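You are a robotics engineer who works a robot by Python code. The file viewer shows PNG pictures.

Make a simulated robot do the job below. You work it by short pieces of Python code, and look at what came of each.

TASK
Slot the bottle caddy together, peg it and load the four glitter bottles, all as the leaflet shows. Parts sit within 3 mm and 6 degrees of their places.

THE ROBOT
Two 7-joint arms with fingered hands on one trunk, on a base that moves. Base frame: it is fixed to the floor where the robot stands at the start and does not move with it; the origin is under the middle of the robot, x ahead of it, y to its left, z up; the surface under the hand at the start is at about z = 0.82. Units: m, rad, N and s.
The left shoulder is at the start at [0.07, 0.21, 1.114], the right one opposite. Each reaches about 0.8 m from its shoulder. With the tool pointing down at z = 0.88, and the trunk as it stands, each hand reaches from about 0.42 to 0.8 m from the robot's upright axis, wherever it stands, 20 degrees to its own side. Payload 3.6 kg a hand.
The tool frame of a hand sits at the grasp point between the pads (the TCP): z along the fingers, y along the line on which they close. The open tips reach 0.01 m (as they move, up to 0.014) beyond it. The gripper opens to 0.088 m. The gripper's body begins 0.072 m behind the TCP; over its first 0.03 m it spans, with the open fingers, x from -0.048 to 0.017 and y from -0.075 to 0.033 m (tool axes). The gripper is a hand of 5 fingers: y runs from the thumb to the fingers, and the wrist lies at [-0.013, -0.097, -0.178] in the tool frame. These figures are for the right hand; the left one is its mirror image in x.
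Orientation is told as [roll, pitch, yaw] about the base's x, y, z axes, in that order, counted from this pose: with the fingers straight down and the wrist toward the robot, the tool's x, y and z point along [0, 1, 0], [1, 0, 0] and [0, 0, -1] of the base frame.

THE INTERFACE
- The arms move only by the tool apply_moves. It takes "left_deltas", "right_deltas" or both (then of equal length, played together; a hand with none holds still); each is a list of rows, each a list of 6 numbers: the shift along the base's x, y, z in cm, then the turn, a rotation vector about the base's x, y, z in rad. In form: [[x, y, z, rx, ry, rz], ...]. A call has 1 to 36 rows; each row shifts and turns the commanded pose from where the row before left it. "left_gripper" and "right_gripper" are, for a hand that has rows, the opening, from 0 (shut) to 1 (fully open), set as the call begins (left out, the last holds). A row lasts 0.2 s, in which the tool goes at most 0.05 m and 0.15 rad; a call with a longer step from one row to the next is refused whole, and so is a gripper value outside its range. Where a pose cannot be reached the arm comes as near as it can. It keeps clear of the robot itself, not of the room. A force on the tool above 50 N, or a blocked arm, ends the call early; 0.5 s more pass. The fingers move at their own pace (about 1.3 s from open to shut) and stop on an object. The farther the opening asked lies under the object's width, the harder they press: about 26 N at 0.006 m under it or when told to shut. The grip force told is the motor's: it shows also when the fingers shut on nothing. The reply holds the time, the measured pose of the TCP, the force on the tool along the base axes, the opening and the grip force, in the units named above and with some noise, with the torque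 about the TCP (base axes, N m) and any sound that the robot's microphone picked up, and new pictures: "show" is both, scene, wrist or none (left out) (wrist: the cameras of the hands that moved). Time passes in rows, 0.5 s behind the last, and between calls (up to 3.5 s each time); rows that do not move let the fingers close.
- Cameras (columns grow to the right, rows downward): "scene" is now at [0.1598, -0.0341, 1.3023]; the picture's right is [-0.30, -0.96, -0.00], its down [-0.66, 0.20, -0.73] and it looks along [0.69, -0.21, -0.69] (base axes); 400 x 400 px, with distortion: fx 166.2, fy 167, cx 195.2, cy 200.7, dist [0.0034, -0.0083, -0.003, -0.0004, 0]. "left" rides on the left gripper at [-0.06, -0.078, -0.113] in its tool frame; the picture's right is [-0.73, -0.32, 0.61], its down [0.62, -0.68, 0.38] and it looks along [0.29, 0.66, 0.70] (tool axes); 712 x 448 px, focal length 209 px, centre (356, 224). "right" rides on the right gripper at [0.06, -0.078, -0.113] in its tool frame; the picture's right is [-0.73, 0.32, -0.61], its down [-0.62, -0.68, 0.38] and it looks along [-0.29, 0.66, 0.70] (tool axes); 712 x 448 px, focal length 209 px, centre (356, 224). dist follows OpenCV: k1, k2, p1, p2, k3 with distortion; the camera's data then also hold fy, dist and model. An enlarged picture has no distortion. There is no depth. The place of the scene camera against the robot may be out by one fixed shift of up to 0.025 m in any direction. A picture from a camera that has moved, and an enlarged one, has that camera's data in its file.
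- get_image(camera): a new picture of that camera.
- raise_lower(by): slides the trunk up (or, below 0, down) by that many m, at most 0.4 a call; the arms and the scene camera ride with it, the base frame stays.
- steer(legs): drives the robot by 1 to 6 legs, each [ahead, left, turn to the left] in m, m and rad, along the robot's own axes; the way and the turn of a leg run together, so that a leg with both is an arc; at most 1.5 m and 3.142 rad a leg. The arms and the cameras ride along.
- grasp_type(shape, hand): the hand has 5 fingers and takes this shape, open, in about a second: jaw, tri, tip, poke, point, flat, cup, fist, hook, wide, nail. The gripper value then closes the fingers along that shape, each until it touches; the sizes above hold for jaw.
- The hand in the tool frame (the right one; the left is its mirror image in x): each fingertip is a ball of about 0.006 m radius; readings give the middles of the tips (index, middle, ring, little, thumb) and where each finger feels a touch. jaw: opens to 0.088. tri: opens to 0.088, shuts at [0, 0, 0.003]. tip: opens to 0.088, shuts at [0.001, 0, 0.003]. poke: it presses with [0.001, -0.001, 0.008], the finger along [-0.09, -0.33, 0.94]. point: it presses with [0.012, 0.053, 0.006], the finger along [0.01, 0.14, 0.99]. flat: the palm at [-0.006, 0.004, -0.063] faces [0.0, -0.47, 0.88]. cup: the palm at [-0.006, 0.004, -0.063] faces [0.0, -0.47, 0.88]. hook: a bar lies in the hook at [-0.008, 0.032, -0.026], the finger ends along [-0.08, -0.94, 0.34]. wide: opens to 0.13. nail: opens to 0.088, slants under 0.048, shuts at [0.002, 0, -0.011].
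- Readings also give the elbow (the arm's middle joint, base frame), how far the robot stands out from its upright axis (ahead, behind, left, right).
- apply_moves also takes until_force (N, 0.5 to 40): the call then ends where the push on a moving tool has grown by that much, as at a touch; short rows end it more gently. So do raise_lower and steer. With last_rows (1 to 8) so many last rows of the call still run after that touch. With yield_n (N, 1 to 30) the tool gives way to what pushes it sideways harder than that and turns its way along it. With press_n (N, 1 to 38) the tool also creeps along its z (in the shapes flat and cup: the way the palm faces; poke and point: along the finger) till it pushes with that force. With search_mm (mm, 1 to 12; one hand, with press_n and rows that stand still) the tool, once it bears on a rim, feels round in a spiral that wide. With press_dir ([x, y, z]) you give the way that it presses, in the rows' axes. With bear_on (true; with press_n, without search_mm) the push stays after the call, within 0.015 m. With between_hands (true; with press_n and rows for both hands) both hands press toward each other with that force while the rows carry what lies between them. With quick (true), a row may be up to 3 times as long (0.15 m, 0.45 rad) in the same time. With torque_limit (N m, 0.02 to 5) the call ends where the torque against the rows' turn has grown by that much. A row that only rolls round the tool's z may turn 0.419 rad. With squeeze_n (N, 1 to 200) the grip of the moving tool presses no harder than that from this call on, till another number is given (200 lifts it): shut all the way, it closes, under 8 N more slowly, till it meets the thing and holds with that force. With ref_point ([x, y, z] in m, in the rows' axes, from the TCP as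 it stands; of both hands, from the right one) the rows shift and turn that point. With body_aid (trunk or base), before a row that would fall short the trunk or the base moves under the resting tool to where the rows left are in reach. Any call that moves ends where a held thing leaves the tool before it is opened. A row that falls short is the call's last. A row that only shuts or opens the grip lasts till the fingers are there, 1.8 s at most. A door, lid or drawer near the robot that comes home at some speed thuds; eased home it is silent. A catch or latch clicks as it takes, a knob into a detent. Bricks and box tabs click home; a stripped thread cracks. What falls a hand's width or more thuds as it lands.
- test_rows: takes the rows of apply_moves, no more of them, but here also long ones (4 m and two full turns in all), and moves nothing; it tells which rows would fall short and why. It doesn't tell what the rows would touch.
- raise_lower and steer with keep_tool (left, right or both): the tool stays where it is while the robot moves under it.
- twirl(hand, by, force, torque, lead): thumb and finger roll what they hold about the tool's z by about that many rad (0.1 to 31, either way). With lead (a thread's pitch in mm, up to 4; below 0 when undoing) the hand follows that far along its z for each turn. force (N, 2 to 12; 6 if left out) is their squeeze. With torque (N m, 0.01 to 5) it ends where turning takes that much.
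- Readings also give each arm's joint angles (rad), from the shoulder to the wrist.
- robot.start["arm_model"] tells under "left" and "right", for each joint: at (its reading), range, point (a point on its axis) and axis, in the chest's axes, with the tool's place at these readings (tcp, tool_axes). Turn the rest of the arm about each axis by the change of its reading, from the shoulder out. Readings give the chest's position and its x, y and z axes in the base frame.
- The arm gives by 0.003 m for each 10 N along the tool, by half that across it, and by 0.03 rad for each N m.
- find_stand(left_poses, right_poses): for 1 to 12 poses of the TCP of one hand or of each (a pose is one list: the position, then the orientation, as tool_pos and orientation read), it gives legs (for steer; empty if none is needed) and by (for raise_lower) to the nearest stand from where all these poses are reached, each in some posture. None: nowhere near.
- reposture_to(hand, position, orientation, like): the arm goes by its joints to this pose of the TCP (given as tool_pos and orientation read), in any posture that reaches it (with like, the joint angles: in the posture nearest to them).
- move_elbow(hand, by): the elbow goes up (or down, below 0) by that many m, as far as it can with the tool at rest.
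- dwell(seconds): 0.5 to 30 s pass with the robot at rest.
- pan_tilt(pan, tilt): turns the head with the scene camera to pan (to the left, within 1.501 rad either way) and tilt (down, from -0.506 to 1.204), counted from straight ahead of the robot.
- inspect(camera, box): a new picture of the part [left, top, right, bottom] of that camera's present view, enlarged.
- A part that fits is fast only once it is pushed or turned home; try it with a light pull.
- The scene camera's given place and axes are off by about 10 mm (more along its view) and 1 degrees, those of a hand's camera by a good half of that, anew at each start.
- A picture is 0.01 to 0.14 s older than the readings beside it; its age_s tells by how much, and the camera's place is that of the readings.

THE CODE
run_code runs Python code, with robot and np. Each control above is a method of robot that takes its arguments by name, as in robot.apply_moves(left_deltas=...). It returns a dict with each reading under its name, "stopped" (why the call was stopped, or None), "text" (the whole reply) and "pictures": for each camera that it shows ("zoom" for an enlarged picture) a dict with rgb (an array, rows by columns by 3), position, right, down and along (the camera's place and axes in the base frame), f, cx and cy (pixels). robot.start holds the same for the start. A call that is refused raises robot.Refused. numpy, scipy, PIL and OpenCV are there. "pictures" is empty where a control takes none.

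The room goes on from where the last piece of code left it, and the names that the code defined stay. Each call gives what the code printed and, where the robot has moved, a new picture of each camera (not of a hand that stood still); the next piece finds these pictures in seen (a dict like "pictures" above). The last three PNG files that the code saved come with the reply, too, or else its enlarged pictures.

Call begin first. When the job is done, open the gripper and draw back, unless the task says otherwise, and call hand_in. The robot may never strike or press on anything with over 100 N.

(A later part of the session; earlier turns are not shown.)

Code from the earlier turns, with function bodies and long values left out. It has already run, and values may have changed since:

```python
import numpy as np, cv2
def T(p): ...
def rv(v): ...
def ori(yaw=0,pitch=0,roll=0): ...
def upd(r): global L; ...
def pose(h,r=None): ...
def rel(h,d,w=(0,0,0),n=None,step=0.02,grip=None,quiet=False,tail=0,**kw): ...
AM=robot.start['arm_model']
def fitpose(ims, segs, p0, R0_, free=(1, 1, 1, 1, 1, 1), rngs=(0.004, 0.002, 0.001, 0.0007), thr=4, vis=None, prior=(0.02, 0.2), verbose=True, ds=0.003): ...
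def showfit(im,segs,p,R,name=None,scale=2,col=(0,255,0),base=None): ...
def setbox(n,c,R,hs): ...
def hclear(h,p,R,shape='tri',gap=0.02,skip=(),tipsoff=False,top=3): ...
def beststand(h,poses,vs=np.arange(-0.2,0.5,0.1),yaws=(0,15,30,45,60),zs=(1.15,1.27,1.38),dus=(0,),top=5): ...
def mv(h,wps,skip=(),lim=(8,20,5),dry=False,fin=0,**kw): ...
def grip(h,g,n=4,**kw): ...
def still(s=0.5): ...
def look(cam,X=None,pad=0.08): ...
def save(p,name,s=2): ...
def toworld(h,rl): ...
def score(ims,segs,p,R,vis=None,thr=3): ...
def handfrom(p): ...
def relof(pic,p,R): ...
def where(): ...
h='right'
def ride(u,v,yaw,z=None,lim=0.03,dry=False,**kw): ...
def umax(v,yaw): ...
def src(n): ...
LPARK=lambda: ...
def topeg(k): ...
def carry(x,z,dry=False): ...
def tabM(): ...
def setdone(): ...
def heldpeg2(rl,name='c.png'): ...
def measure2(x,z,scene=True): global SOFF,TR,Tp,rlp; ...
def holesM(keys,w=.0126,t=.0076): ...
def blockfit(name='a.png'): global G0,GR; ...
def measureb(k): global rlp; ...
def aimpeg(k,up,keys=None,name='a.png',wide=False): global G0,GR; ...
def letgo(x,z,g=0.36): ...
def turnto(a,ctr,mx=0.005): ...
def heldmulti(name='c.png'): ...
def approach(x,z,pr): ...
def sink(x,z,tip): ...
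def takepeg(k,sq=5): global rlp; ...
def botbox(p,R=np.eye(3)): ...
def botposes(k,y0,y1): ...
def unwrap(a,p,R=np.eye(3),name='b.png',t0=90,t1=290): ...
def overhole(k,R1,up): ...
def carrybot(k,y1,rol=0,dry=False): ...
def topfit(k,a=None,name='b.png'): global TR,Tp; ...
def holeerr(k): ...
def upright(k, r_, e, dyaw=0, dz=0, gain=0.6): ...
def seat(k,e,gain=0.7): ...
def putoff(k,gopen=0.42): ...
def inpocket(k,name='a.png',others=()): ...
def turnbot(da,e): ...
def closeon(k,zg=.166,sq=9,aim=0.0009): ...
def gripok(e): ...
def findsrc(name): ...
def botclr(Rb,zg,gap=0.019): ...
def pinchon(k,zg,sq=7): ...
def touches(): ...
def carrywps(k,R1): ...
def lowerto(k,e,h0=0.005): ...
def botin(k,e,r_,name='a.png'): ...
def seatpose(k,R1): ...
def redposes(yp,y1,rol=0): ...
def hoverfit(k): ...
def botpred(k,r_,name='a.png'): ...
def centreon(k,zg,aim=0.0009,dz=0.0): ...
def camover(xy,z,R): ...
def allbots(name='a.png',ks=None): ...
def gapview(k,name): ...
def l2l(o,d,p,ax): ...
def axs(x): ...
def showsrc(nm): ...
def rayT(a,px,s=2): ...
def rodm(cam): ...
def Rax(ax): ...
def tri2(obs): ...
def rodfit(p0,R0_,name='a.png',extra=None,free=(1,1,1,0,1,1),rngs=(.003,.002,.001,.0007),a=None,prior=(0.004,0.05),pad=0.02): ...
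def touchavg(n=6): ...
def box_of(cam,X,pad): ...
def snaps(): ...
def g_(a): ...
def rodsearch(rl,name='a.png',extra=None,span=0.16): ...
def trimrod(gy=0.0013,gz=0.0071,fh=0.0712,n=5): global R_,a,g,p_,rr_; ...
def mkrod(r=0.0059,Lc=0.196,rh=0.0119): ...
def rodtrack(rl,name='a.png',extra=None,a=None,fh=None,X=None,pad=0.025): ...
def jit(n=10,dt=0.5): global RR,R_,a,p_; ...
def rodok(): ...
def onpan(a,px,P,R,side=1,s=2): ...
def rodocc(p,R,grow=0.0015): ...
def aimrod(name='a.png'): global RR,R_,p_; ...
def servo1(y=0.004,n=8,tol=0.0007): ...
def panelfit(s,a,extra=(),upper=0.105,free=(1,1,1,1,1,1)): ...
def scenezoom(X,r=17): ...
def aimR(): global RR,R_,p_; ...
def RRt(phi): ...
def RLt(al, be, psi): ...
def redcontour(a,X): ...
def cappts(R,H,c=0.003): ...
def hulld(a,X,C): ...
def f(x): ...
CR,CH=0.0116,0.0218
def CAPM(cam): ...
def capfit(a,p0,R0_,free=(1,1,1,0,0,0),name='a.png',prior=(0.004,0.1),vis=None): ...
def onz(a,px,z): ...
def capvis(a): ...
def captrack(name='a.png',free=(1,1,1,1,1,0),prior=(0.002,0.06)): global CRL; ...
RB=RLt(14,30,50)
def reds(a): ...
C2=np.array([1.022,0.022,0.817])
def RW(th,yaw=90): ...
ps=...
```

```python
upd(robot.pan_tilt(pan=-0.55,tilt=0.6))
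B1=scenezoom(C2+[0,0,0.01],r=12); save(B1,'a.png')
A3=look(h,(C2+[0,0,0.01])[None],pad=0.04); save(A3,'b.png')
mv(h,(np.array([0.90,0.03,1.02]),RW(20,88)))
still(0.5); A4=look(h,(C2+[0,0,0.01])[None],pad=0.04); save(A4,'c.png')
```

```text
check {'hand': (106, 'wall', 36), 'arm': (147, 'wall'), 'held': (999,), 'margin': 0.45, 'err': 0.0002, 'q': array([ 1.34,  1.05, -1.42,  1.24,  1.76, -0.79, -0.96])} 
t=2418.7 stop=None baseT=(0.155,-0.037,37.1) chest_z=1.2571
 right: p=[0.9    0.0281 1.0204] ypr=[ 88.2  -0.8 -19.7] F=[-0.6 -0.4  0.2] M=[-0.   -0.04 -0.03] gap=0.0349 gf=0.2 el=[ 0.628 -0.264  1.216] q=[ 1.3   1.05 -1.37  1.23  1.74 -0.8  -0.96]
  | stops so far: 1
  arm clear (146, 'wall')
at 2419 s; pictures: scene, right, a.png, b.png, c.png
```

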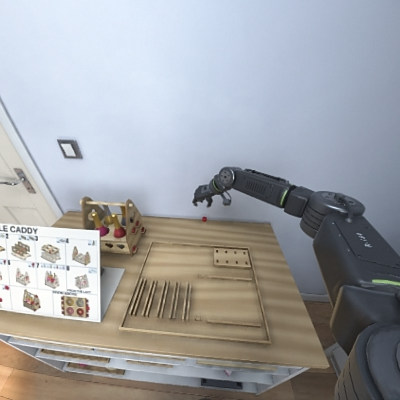

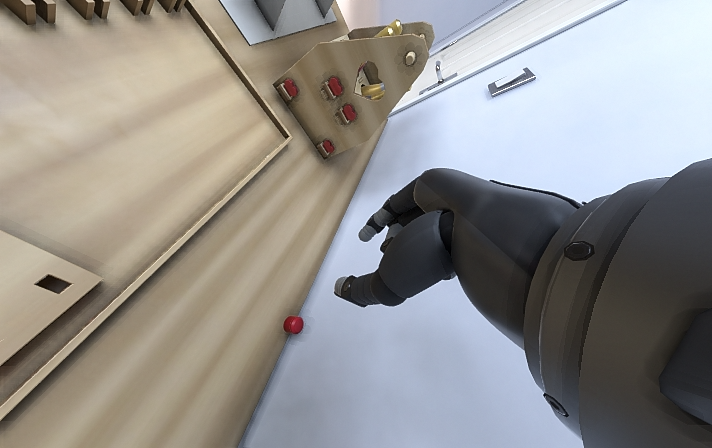

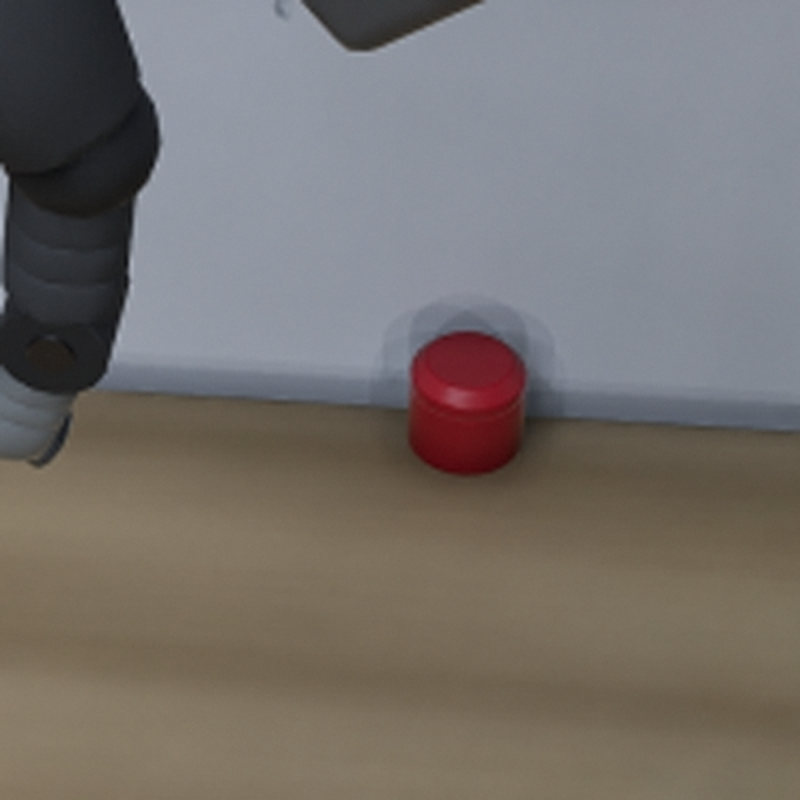

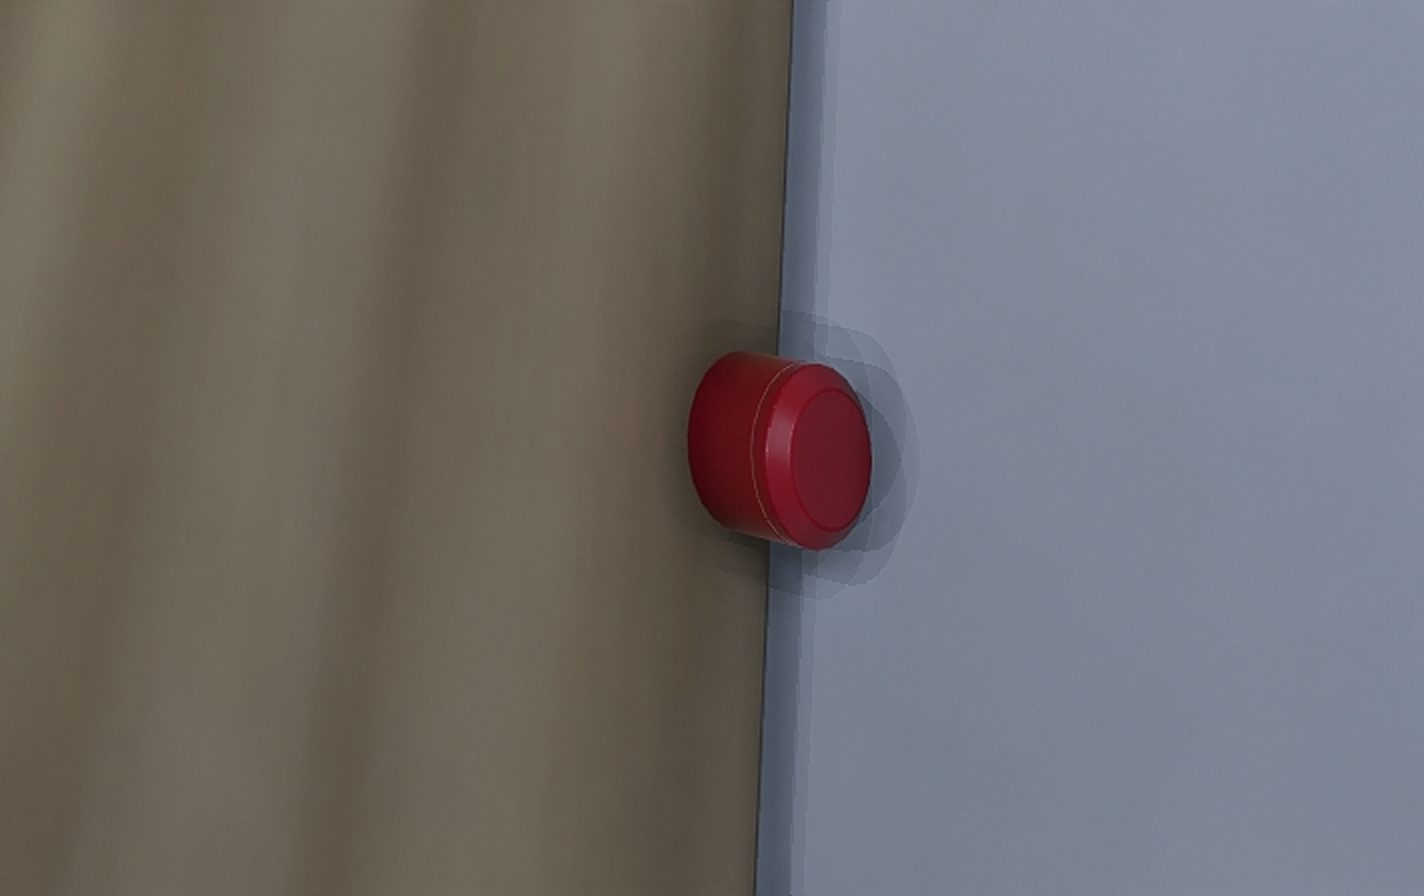

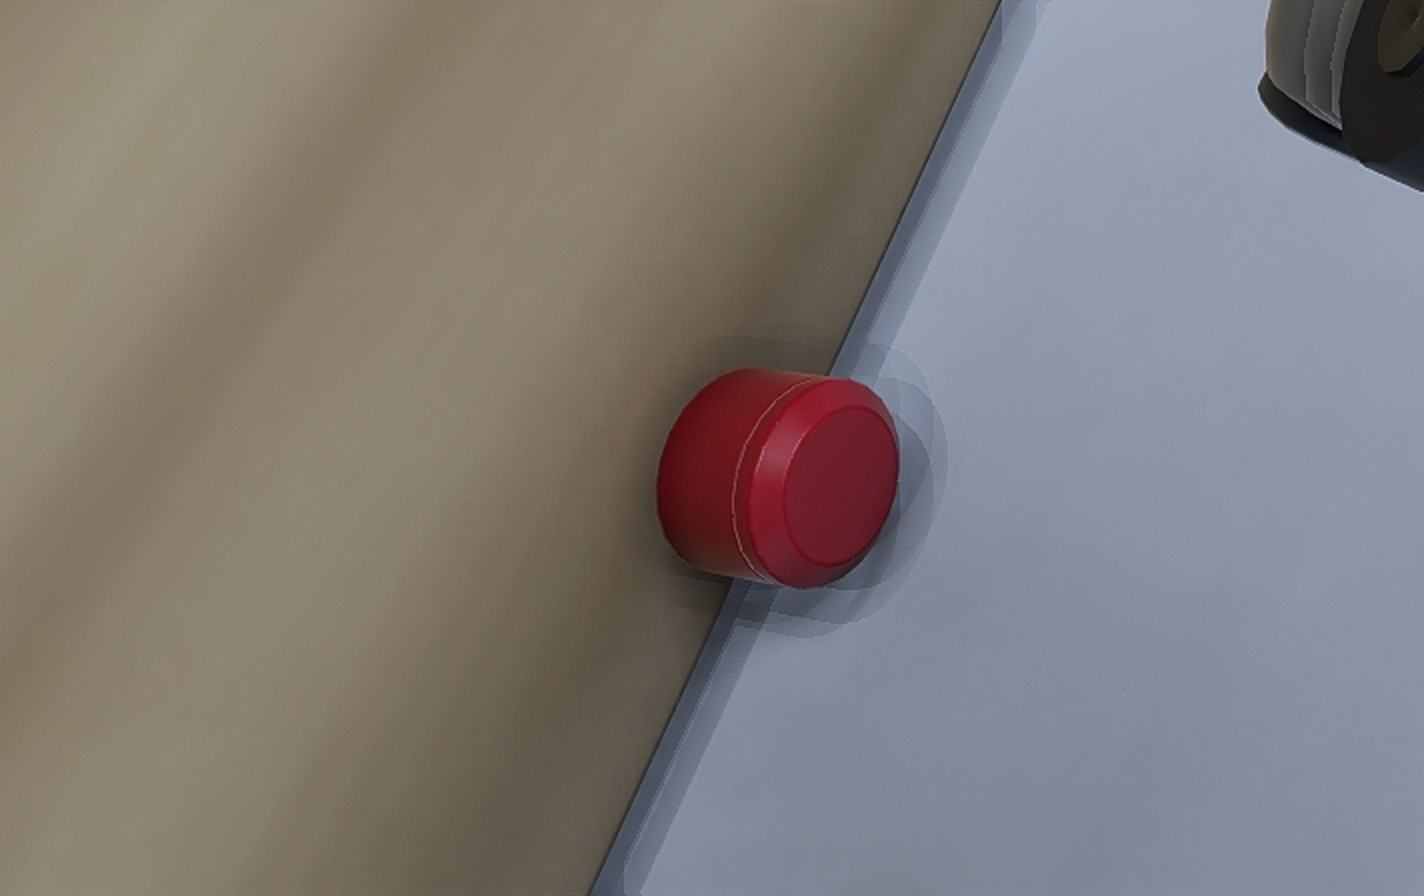

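```python
c0=tri2([(A3,(832,458)),(A4,(840,485))]); print(c0.round(4))
novis=lambda pc,X:np.ones(len(X),bool)
cp,cR=fitpose([A3,A4],CAPM,c0-[0,0,CH],np.eye(3),free=(1,1,1,0,0,0),thr=3,ds=0.0008,rngs=(.002,.0015,.001,.0006))
print('edge',[onz(A4,p,cp[2]).round(4) for p in[(1000,0),(835,368),(725,590),(590,895)]],[onz(A3,p,cp[2]).round(4) for p in[(791,0),(756,895)]])
setbox('cap',cp+[0,0,0.011],np.eye(3),np.array([0.012,0.012,0.011]))
RC=RW(45,89)
mv(h,(np.array([0.90,0.03,1.13]),RC))
ride(*where(),z=1.05)
mv(h,(cp+[-0.055,0,0.05],RC))
still(0.5); a=look(h,(cp+[0,0,0.01])[None],pad=0.04); capfit(a,cp,cR,vis=novis)
```

```text
[1.0341 0.0168 0.8331]
 fit p [1.0321 0.0169 0.8136] ypr [0. 0. 0.] n [(76, 80), (65, 80)] med 0.178 sd [0.26 0.07 0.28]
edge [array([1.0391, 0.089 , 0.8136]), array([1.041 , 0.0336, 0.8136]), array([1.0404, 0.0042, 0.8136]), array([ 1.0419, -0.0304,  0.8136])] [array([1.0385, 0.0817, 0.8136]), array([ 1.0417, -0.039 ,  0.8136])]
check {'hand': (108, 'wall', 36), 'arm': (153, 'wall'), 'held': (999,), 'margin': 0.63, 'err': 0.0, 'q': array([ 1.45,  1.22, -1.39,  1.63,  1.21, -0.7 , -0.63])} 
t=2420.8 stop=None baseT=(0.155,-0.037,37.1) chest_z=1.2624
 right: p=[0.9002 0.0314 1.1308] ypr=[ 89.2  -0.8 -45.3] F=[-0.6 -0.4  0.1] M=[ 0.02 -0.02 -0.02] gap=0.0349 gf=0.2 el=[ 0.611 -0.306  1.248] q=[ 1.42  1.22 -1.38  1.63  1.19 -0.68 -0.62]
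  | stops so far: 1
  arm clear (213, 'wall')
ride ((0.08781384320957916, 'block'), ('z', 't', 'r'))
t=2423.8 stop=None baseT=(0.155,-0.037,37.1) chest_z=1.0504
 right: p=[0.9006 0.0298 0.9183] ypr=[ 89.3  -0.7 -45.1] F=[0.3 0.3 0. ] M=[-0.01  0.01 -0.02] gap=0.0349 gf=0.1 el=[ 0.61  -0.305  1.037] q=[ 1.43  1.22 -1.38  1.63  1.19 -0.68 -0.62]
  | stops so far: 1
check {'hand': (37, 'block', 3), 'arm': (112, 'block'), 'held': (999,), 'margin': 0.75, 'err': 0.0, 'q': array([ 1.34,  1.05, -1.38,  1.18,  1.54, -0.54, -1.1 ])} 
t=2425.5 stop=None baseT=(0.155,-0.037,37.1) chest_z=1.0504
 right: p=[0.9761 0.0168 0.8623] ypr=[ 89.3  -0.7 -45.1] F=[0.  0.4 0. ] M=[-0.01 -0.01  0.02] gap=0.0349 gf=0.1 el=[ 0.627 -0.262  1.014] q=[ 1.33  1.06 -1.36  1.19  1.52 -0.54 -1.09]
  | stops so far: 1
  arm clear (111, 'block')
  cap (21, 54) [1.0272 0.0135 0.8164] axis [0. 0. 1.] | tool: mouth [-1.9 -3.6 69.3] axis [-0.711  0.013 -0.703]
at 2426 s; pictures: scene, right, left, a.png
```

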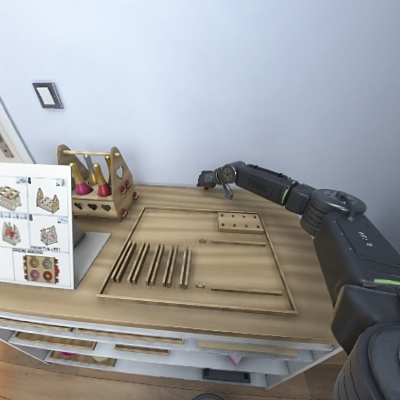

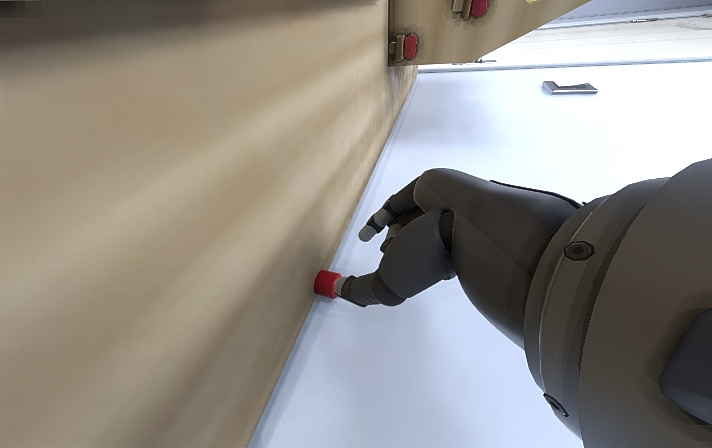

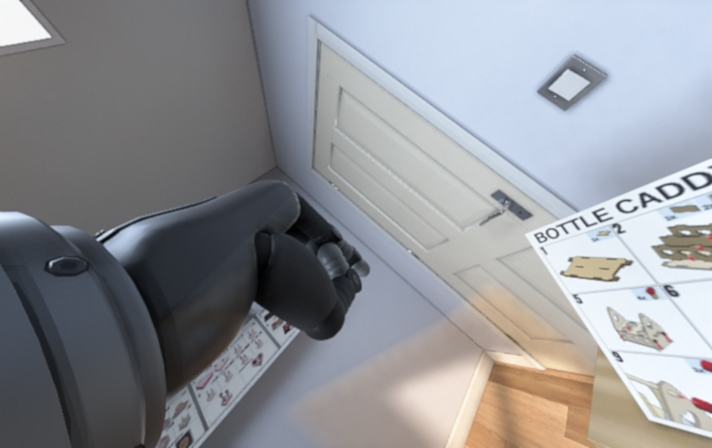

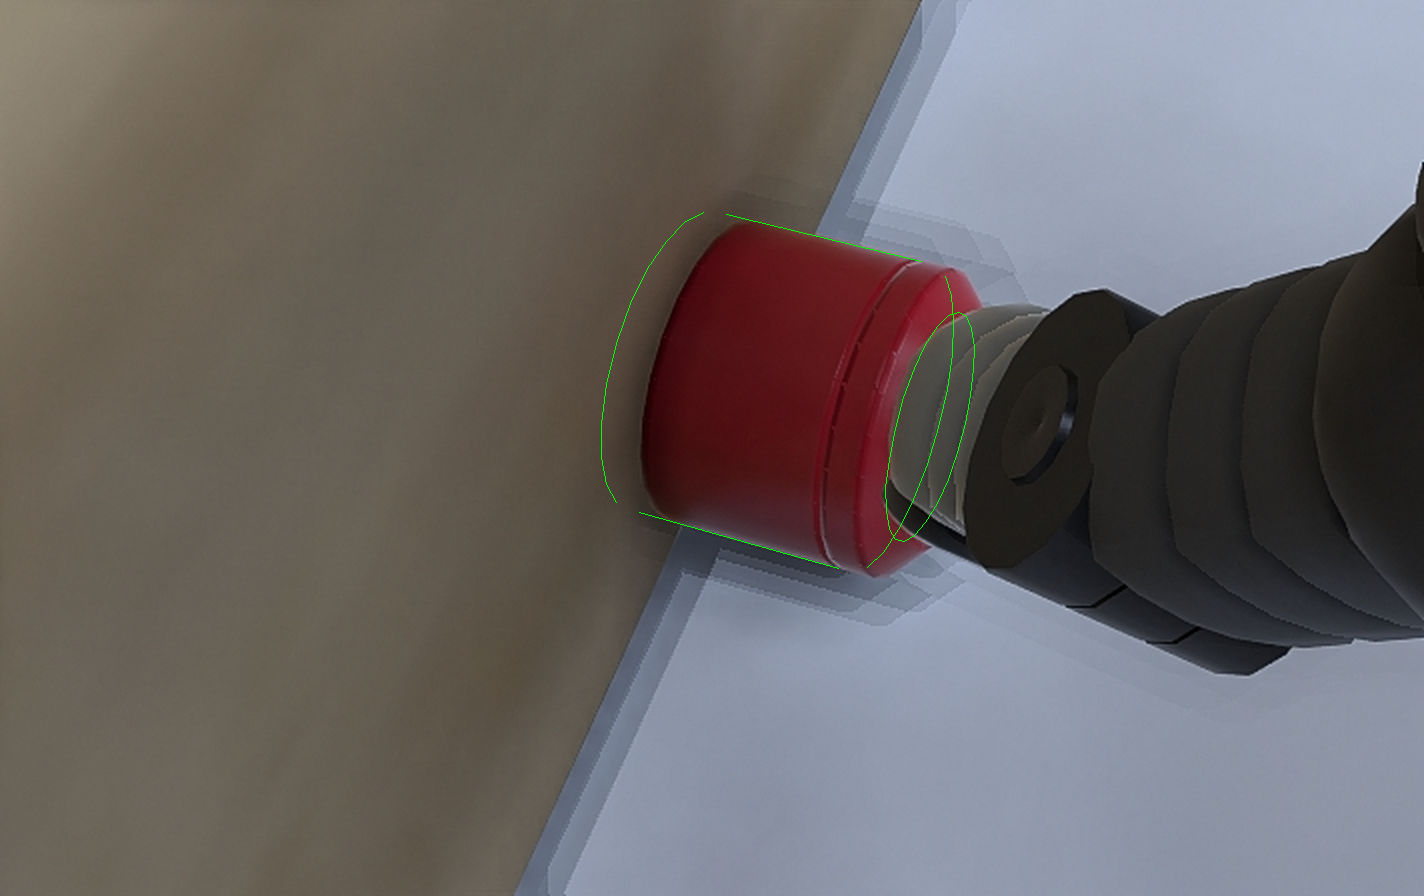

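```python
def notthumb(a):
    # pixel-based: keep points whose surroundings are not thumb (thumb projected as spheres from the fingertip reading)
    hp_,hR_=handfrom(a); t=np.array(a['L'][h+'_fingertips'][4]); S=np.array([t+[0,0,0],t+[0.001,-0.006,-0.010],t+[0.002,-0.010,-0.022],t+[0.003,-0.010,-0.035]]); rad=np.array([0.0075,0.009,0.010,0.013]); S=hp_+S@hR_.T
    def f(pc,X):
        o=T(pc['position']); D=X-o; D/=np.linalg.norm(D,axis=1)[:,None]; t_=D@(S-o).T
        d=np.sqrt(np.maximum(((S-o)**2).sum(1)[None]-t_**2,0)); return (d>rad[None]).all(1)
    return f
def capms(a,p0,R0_=np.eye(3),name='a.png',free=(1,1,1,0,0,0),prior=(0.004,0.1)):
    vis=notthumb(a); best=None
    for d in([0,0,0],[0,0,.003],[0,0,-.003],[.003,0,0],[-.003,0,0],[0,.003,0],[0,-.003,0]):
        p,R=fitpose([a],CAPM,p0+d,R0_,free=free,vis=vis,thr=3,ds=0.0008,rngs=(.002,.0015,.001,.0006),prior=prior,verbose=False); sc=score([a],CAPM,p,R,vis,3); q=sc[0]/max(sc[1],1)
        if best is None or q>best[0]+0.02: best=(q,sc,p,R)
        if q>0.9: break
    q,sc,p,R=best
    if name: showfit(a,CAPM,p,R,name)
    rl=relof(a,p,R); print('  cap',sc,p.round(4),'axis',R[:,2].round(3),'| tool: mouth',(rl[0]*1000).round(1),'mid',((rl[0]+rl[1][:,2]*0.011)*1000).round(1),'axis',rl[1][:,2].round(3)); return p,R,rl
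cp,cR,rl=capms(a,np.array([1.028,0.014,0.819]))
print((np.array(L[h+'_fingertips'])*1000).round(1))
save(scenezoom(cp+[0,0,0.02],r=12),'b.png')
```

```text
cap (24, 26) [1.0272 0.0135 0.8197] axis [0. 0. 1.] | tool: mouth [-4.3 -3.6 67. ] mid [-12.1  -3.5  59.3] axis [-0.711  0.013 -0.703]
[[ -0.6  24.1   2.9]
 [ -8.   -2.8 -39.2]
 [-20.8  -6.6 -47.4]
 [-29.7  -6.9 -52.3]
 [ -0.4 -24.9   3.2]]
at 2426 s; pictures: a.png, b.png
```

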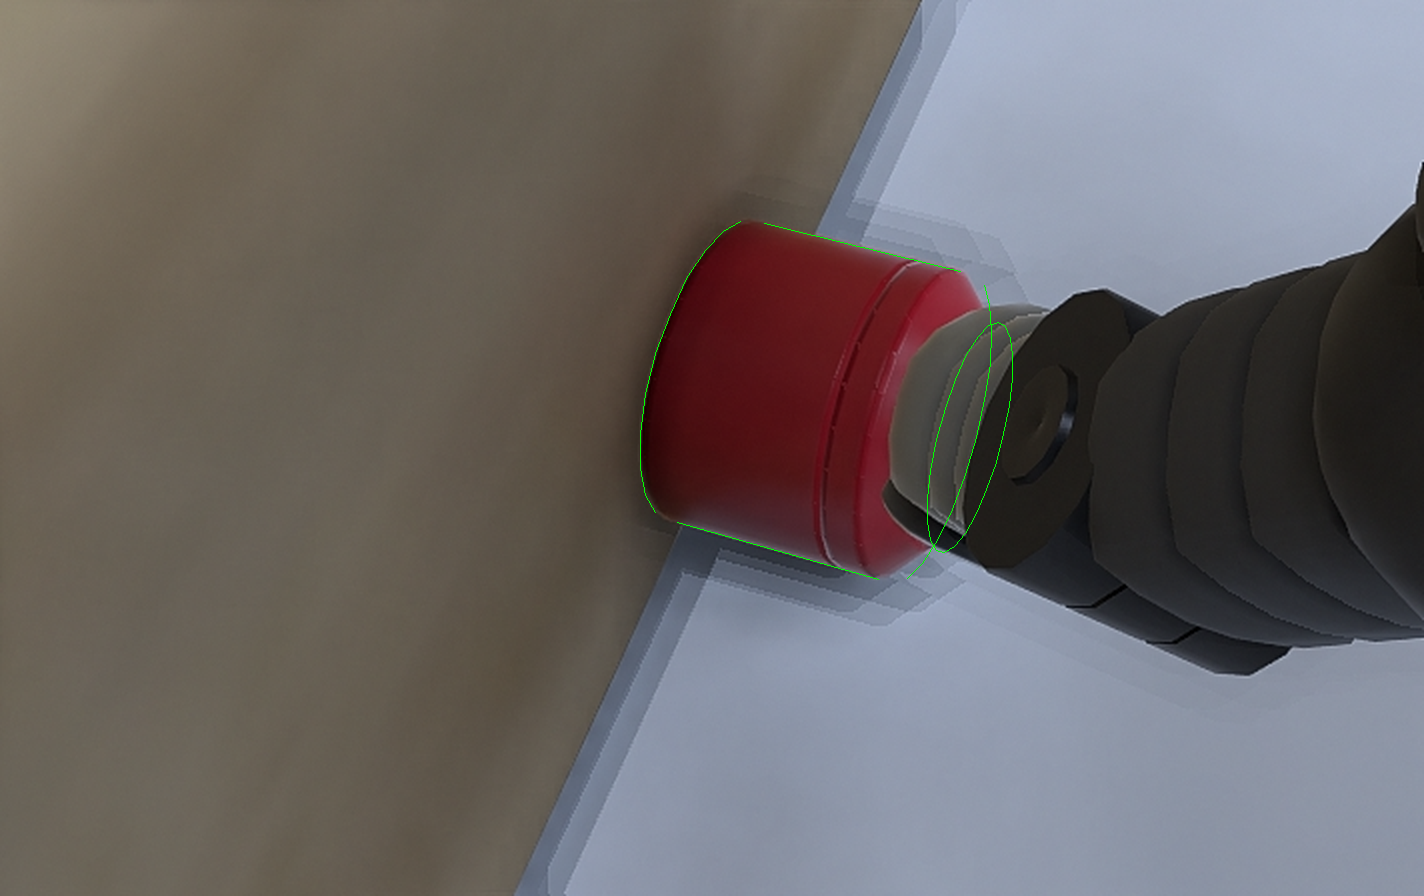

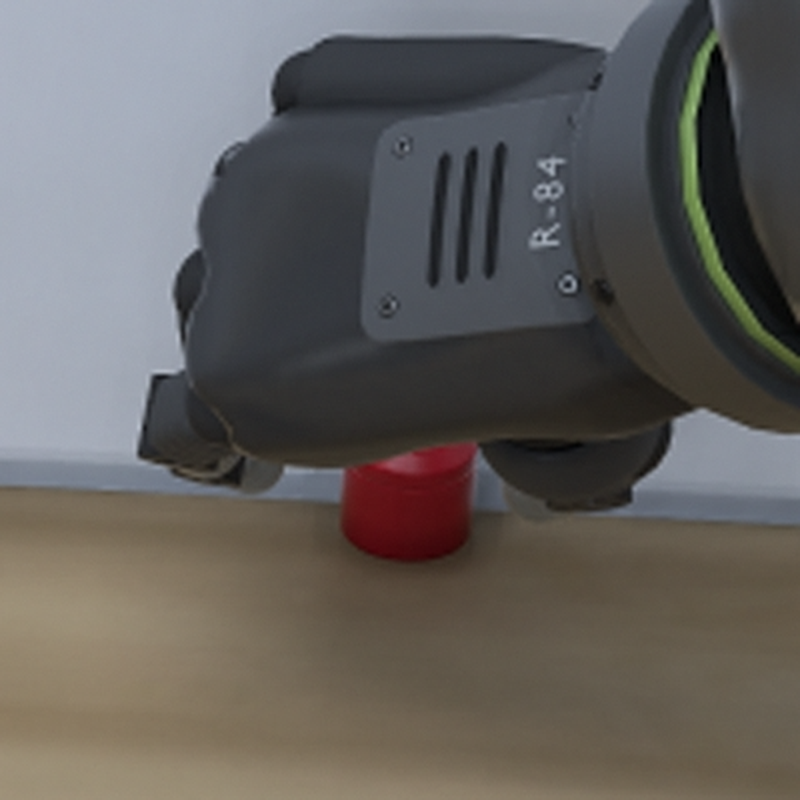

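```python
Rh=pose(h)[1]; mid=rl[0]+rl[1][:,2]*0.0115
d=Rh@(mid-[0,0,0.003])+[-0.022,0,0.003]; print(d)
mv(h,(pose(h)[0]+d,RC),skip=('cap',),until_force=2,lim=(5,20,5))
still(0.5); a=look(h,(cp+[0,0,0.01])[None],pad=0.03); cp,cR,rl=capms(a,cp)
save(scenezoom(cp+[0,0,0.01],r=12),'b.png')
```

```text
[ 0.0264 -0.0037 -0.0276]
check {'hand': (22, 'wall', 39), 'arm': (88, 'block'), 'held': (999,), 'margin': 0.88, 'err': 0.0, 'q': array([ 1.27,  0.95, -1.3 ,  0.96,  1.7 , -0.53, -1.36])} 
t=2428.1 stop=None baseT=(0.155,-0.037,37.1) chest_z=1.0504
 right: p=[1.0028 0.0147 0.8343] ypr=[ 89.4  -0.8 -45. ] F=[ 1.  -0.4  0.4] M=[-0.01 -0.   -0.05] gap=0.0349 gf=0.1 el=[ 0.634 -0.234  0.995] q=[ 1.26  0.95 -1.29  0.97  1.69 -0.53 -1.35]
  | stops so far: 1
  arm clear (87, 'block')
  cap (13, 14) [1.0299 0.0145 0.8168] axis [0. 0. 1.] | tool: mouth [-6.2  1.1 31.7] mid [-14.    1.2  24. ] axis [-0.708  0.011 -0.706]
at 2429 s; pictures: scene, right, a.png, b.png
```

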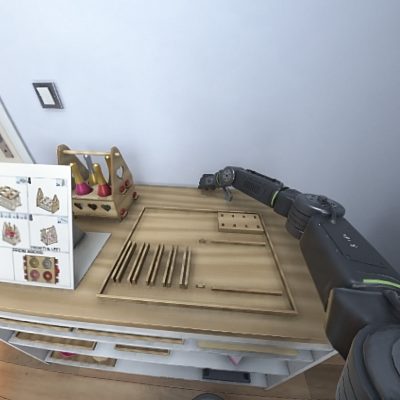

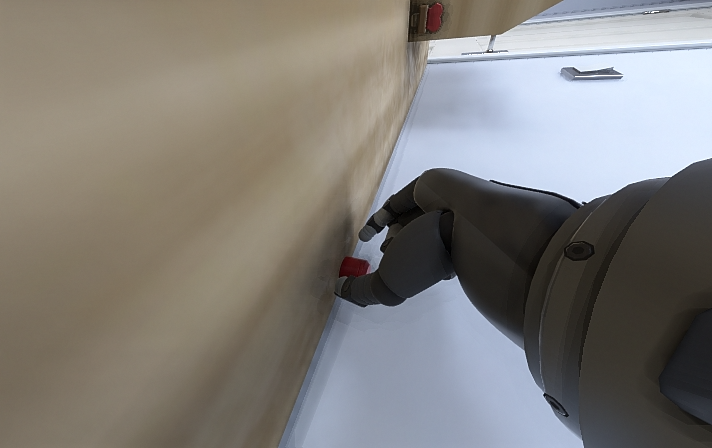

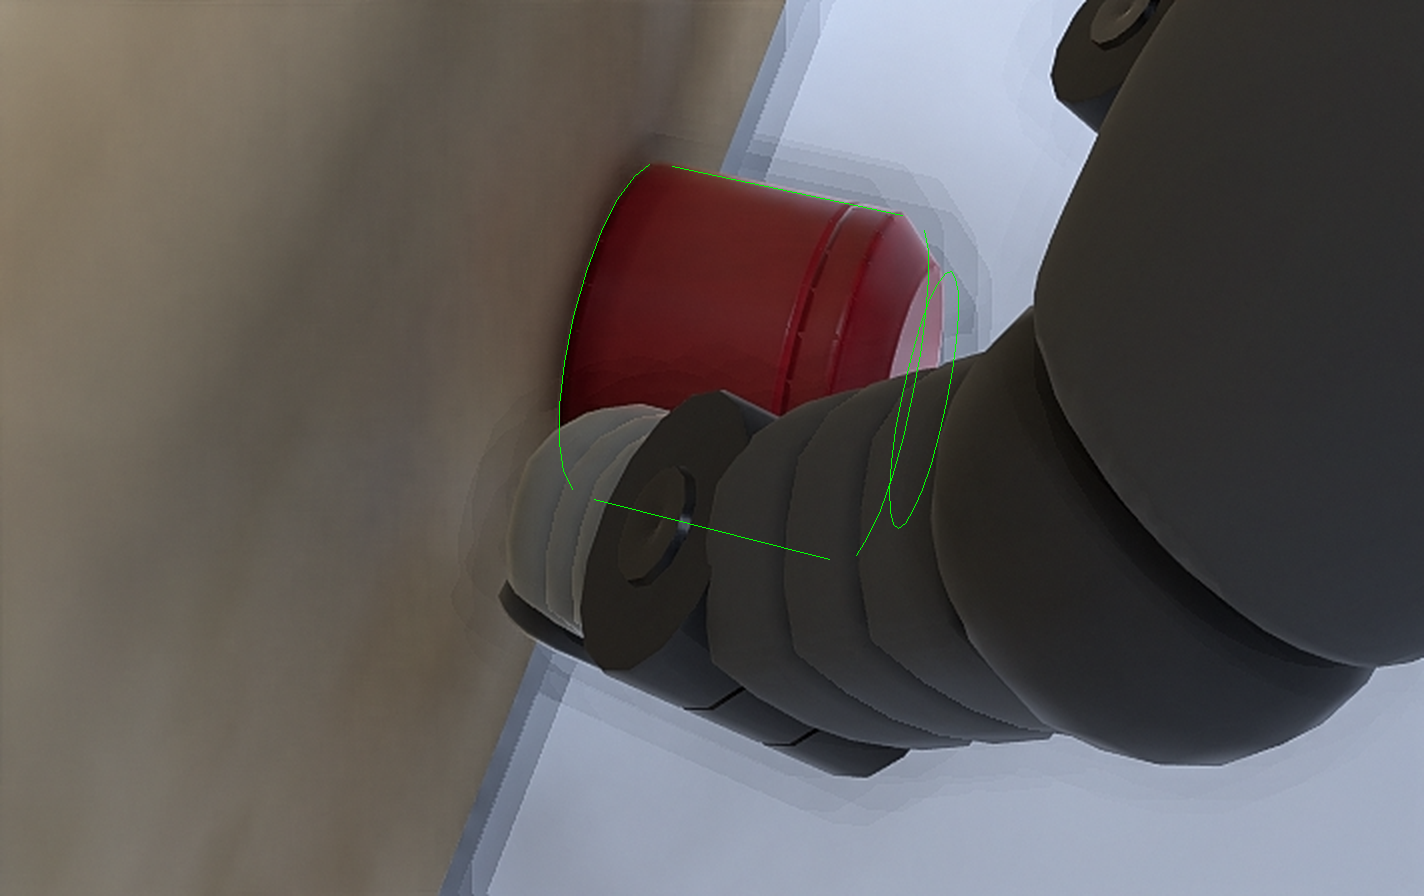

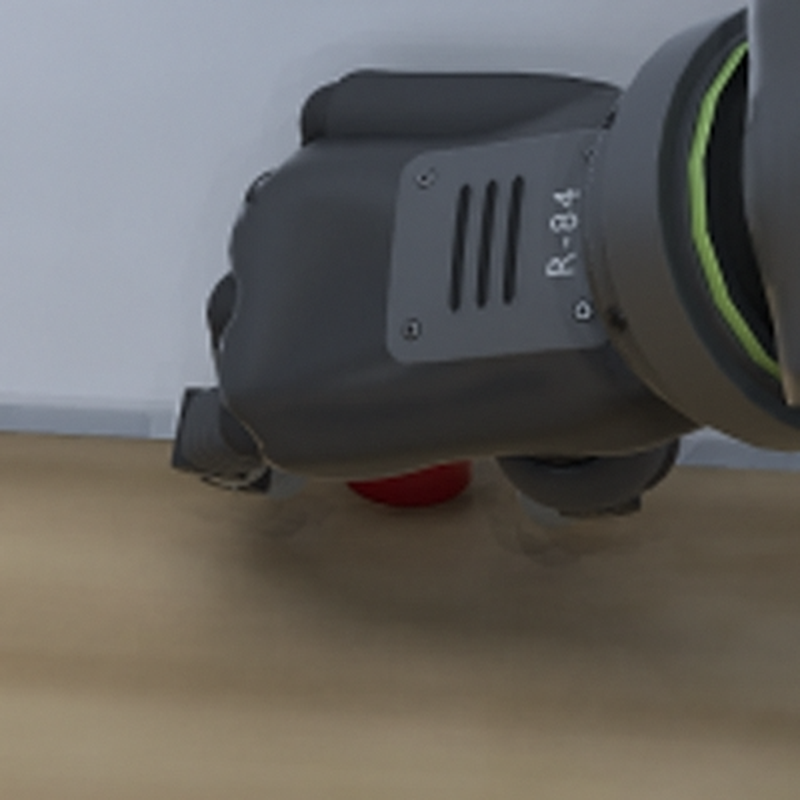

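```python
r=rel(h,[0.0245,0,-0.002],n=10,tail=3,until_force=1.5); print(touches())
a=look(h,(cp+[0,0,0.01])[None],pad=0.03); cp,cR,rl=capms(a,cp,name='b.png')
if not r['stopped']:
    r=grip(h,0.0,n=9,squeeze_n=2)
    touchavg(4)
    a=look(h,(cp+[0,0,0.01])[None],pad=0.03); cp,cR,rl=capms(a,cp)
```

```text
t=2431.4 stop=None baseT=(0.155,-0.037,37.1) chest_z=1.0504
 right: p=[1.0275 0.013  0.8327] ypr=[ 89.3  -0.7 -45.1] F=[ 0.1 -0.2  0.6] M=[-0.02  0.01 -0.01] gap=0.0349 gf=0.1 el=[ 0.637 -0.198  0.991] q=[ 1.27  0.83 -1.2   0.7   1.8  -0.6  -1.6 ]
  | left_mean force: [-0.17, 0.06, -0.21]
  | right_mean force: [0.17, -0.09, 0.15]
  | stops so far: 1
[None, None, None, None, None]
  cap (26, 44) [1.0293 0.0136 0.817 ] axis [0. 0. 1.] | tool: mouth [11.2 -0.1 11.8] mid [3.4 0.  4.1] axis [-0.708  0.012 -0.707]
t=2434.2 stop=None baseT=(0.155,-0.037,37.1) chest_z=1.0504
 right: p=[1.0275 0.013  0.8327] ypr=[ 89.3  -0.7 -45.1] F=[ 0.4 -0.1  0.4] M=[-0.04  0.   -0.03] gap=0.0171 gf=1.7 el=[ 0.637 -0.198  0.991] q=[ 1.27  0.83 -1.2   0.7   1.8  -0.6  -1.6 ]
  | left_mean force: [-0.13, 0.05, -0.09]
  | right_mean force: [0.04, 0.07, 0.12]
  | right_touch: [[-0.0004, 0.0101, 0.0035], -, -, -, [0.0005, -0.0131, 0.0033]]
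  | stops so far: 1
  finger 0 touch [-0.2  9.9  2.9] tip [-0.1 14.   3.7]
  finger 1 touch [nan nan nan] tip [ -8.7  -3.1 -42.1]
  finger 4 touch [  0.2 -13.2   2.6] tip [ -0.  -17.4   3.3]
  F [-0.15  0.05 -0.12] gap 0.018 gf 2.0
  cap (25, 28) [1.0348 0.0151 0.8156] axis [0. 0. 1.] | tool: mouth [ 8.4  1.4 16.7] mid [0.6 1.6 8.9] axis [-0.708  0.012 -0.706]
at 2436 s; pictures: scene, right, b.png, a.png
```

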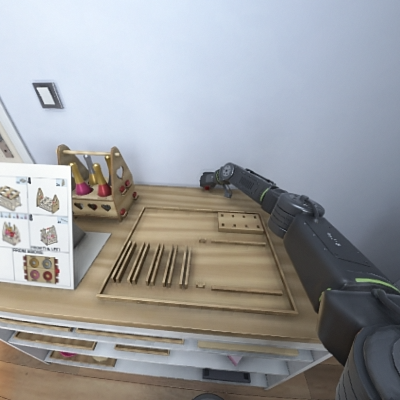

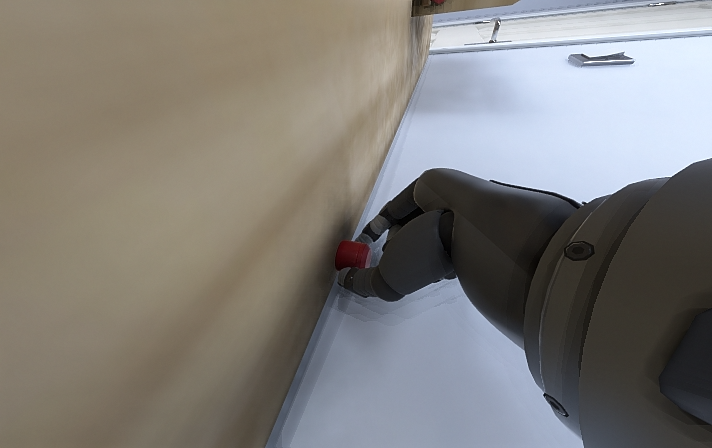

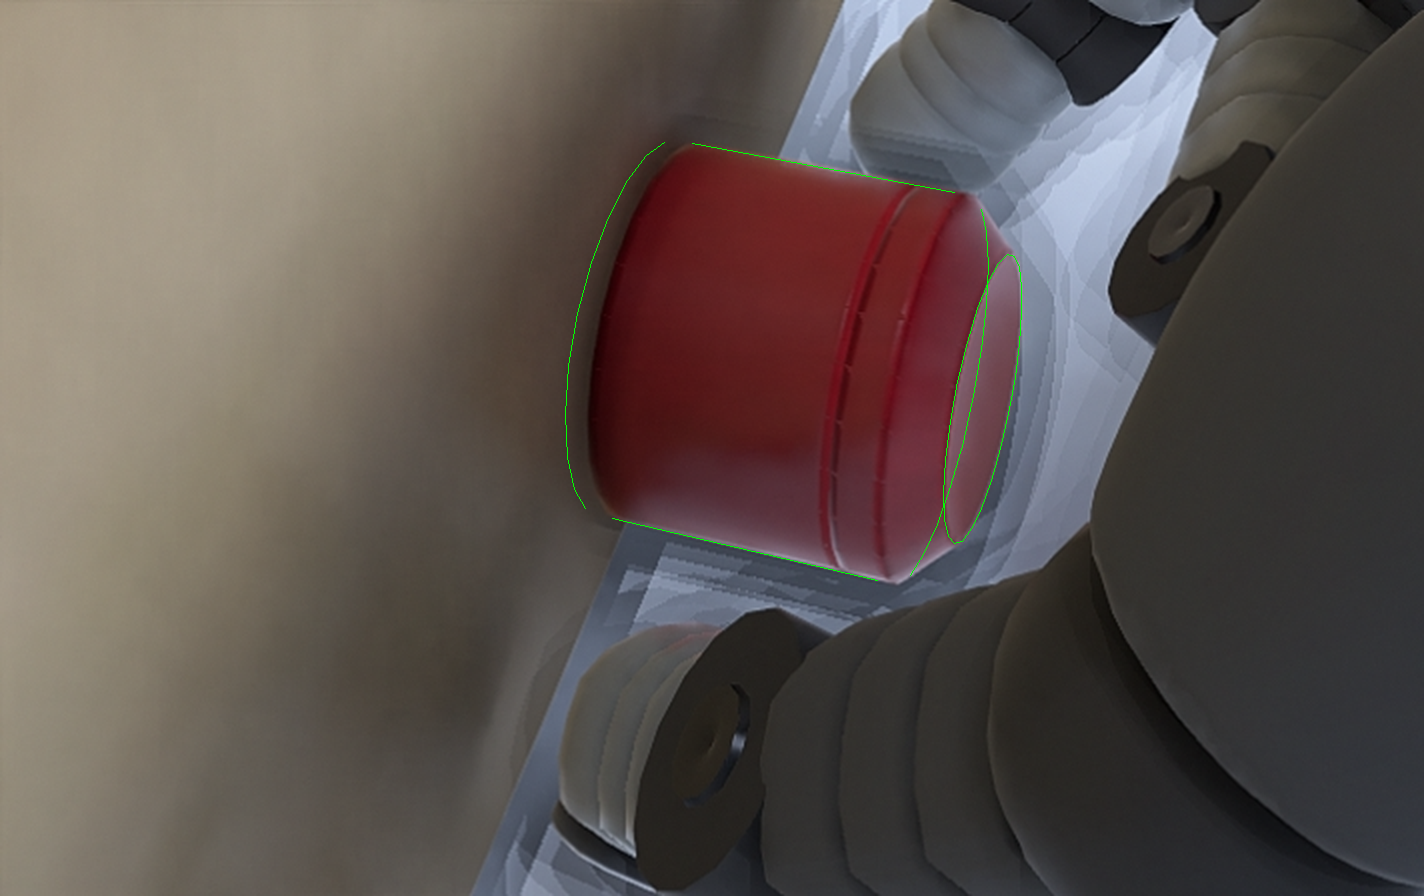

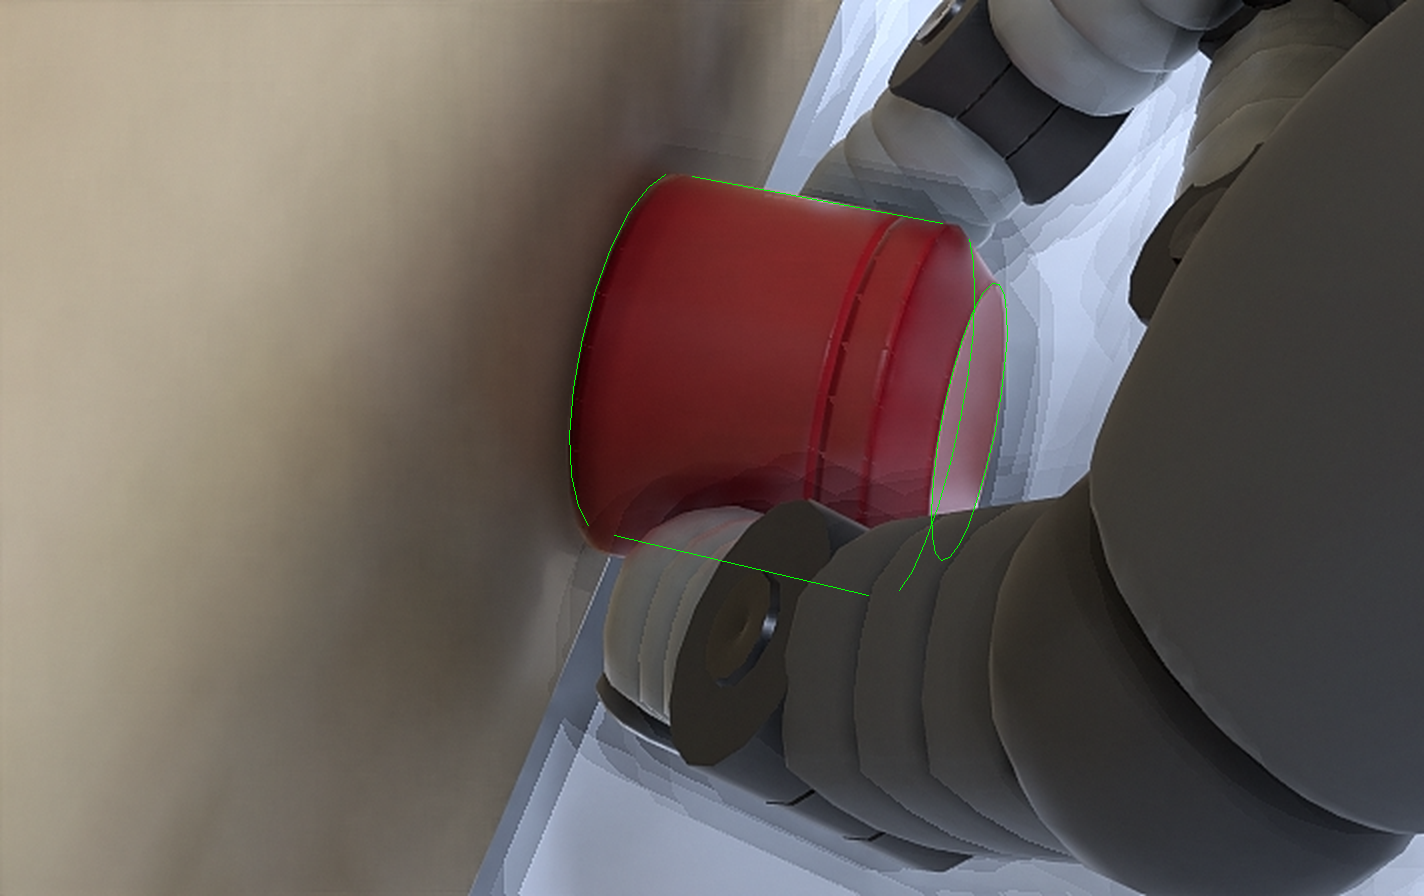

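```python
CH=0.0206
CRL=(np.array([0.0,-0.0016,0.003])+np.array([0.707,0,0.707])*0.0135,rl[1])
def captrack(name='a.png',prior=(0.0015,0.06)):
    global CRL
    pw,Rw=toworld(h,CRL); a=look(h,(pw+Rw[:,2]*0.011)[None],pad=0.022); hp_,hR_=handfrom(a)
    p,R,rl=capms(a,hp_+hR_@CRL[0],hR_@CRL[1],free=(1,1,1,1,1,1),name=name,prior=prior); return p,R,rl,a
captrack(None)
r=rel(h,[-0.010,0,0.0015],n=5,tail=1); 
r=rel(h,[-0.04,0,0.001],n=10,tail=1)
touchavg(6); _=captrack()
```

```text
cap (25, 26) [1.03   0.0114 0.818 ] axis [-0.004  0.001  1.   ] | tool: mouth [10.  -2.4 11.6] mid [ 2.3 -2.2  3.8] axis [-0.705  0.013 -0.709]
t=2438.4 stop=None baseT=(0.155,-0.037,37.1) chest_z=1.0504
 right: p=[1.0167 0.0137 0.8341] ypr=[ 89.3  -0.7 -45.1] F=[ 0.1 -0.5 -0.6] M=[0.01 0.03 0.  ] gap=0.0181 gf=2.6 el=[ 0.637 -0.213  0.994] q=[ 1.26  0.89 -1.23  0.83  1.74 -0.57 -1.48]
  | right_touch: [[-0.0006, 0.0094, 0.0025], -, -, -, [-0.0002, -0.0134, 0.0015]]
  | stops so far: 1
t=2440.8 stop=None baseT=(0.155,-0.037,37.1) chest_z=1.0505
 right: p=[0.9774 0.0141 0.8355] ypr=[ 89.1  -0.7 -45.2] F=[-0.2 -0.2  0.1] M=[-0.    0.01  0.  ] gap=0.0181 gf=1.3 el=[ 0.628 -0.259  1.004] q=[ 1.28  1.05 -1.37  1.17  1.55 -0.48 -1.13]
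  | right_touch: [[0.0004, 0.0102, 0.0032], -, -, -, [0.0001, -0.013, 0.0023]]
  | stops so far: 1
  finger 0 touch [-0.   9.3  3.1] tip [-0.1 14.   3.7]
  finger 1 touch [nan nan nan] tip [ -8.3  -3.2 -42.5]
  finger 4 touch [ -0.6 -13.2   3. ] tip [ -0.2 -18.1   2.2]
  F [ 0.19 -0.15 -0.08] gap 0.0179 gf 1.9
  cap (25, 26) [0.9781 0.0105 0.8198] axis [-0.003  0.014  1.   ] | tool: mouth [ 9.9 -2.7 11.5] mid [ 2.2 -2.4  3.7] axis [-0.705  0.027 -0.708]
at 2444 s; pictures: scene, right, a.png
```

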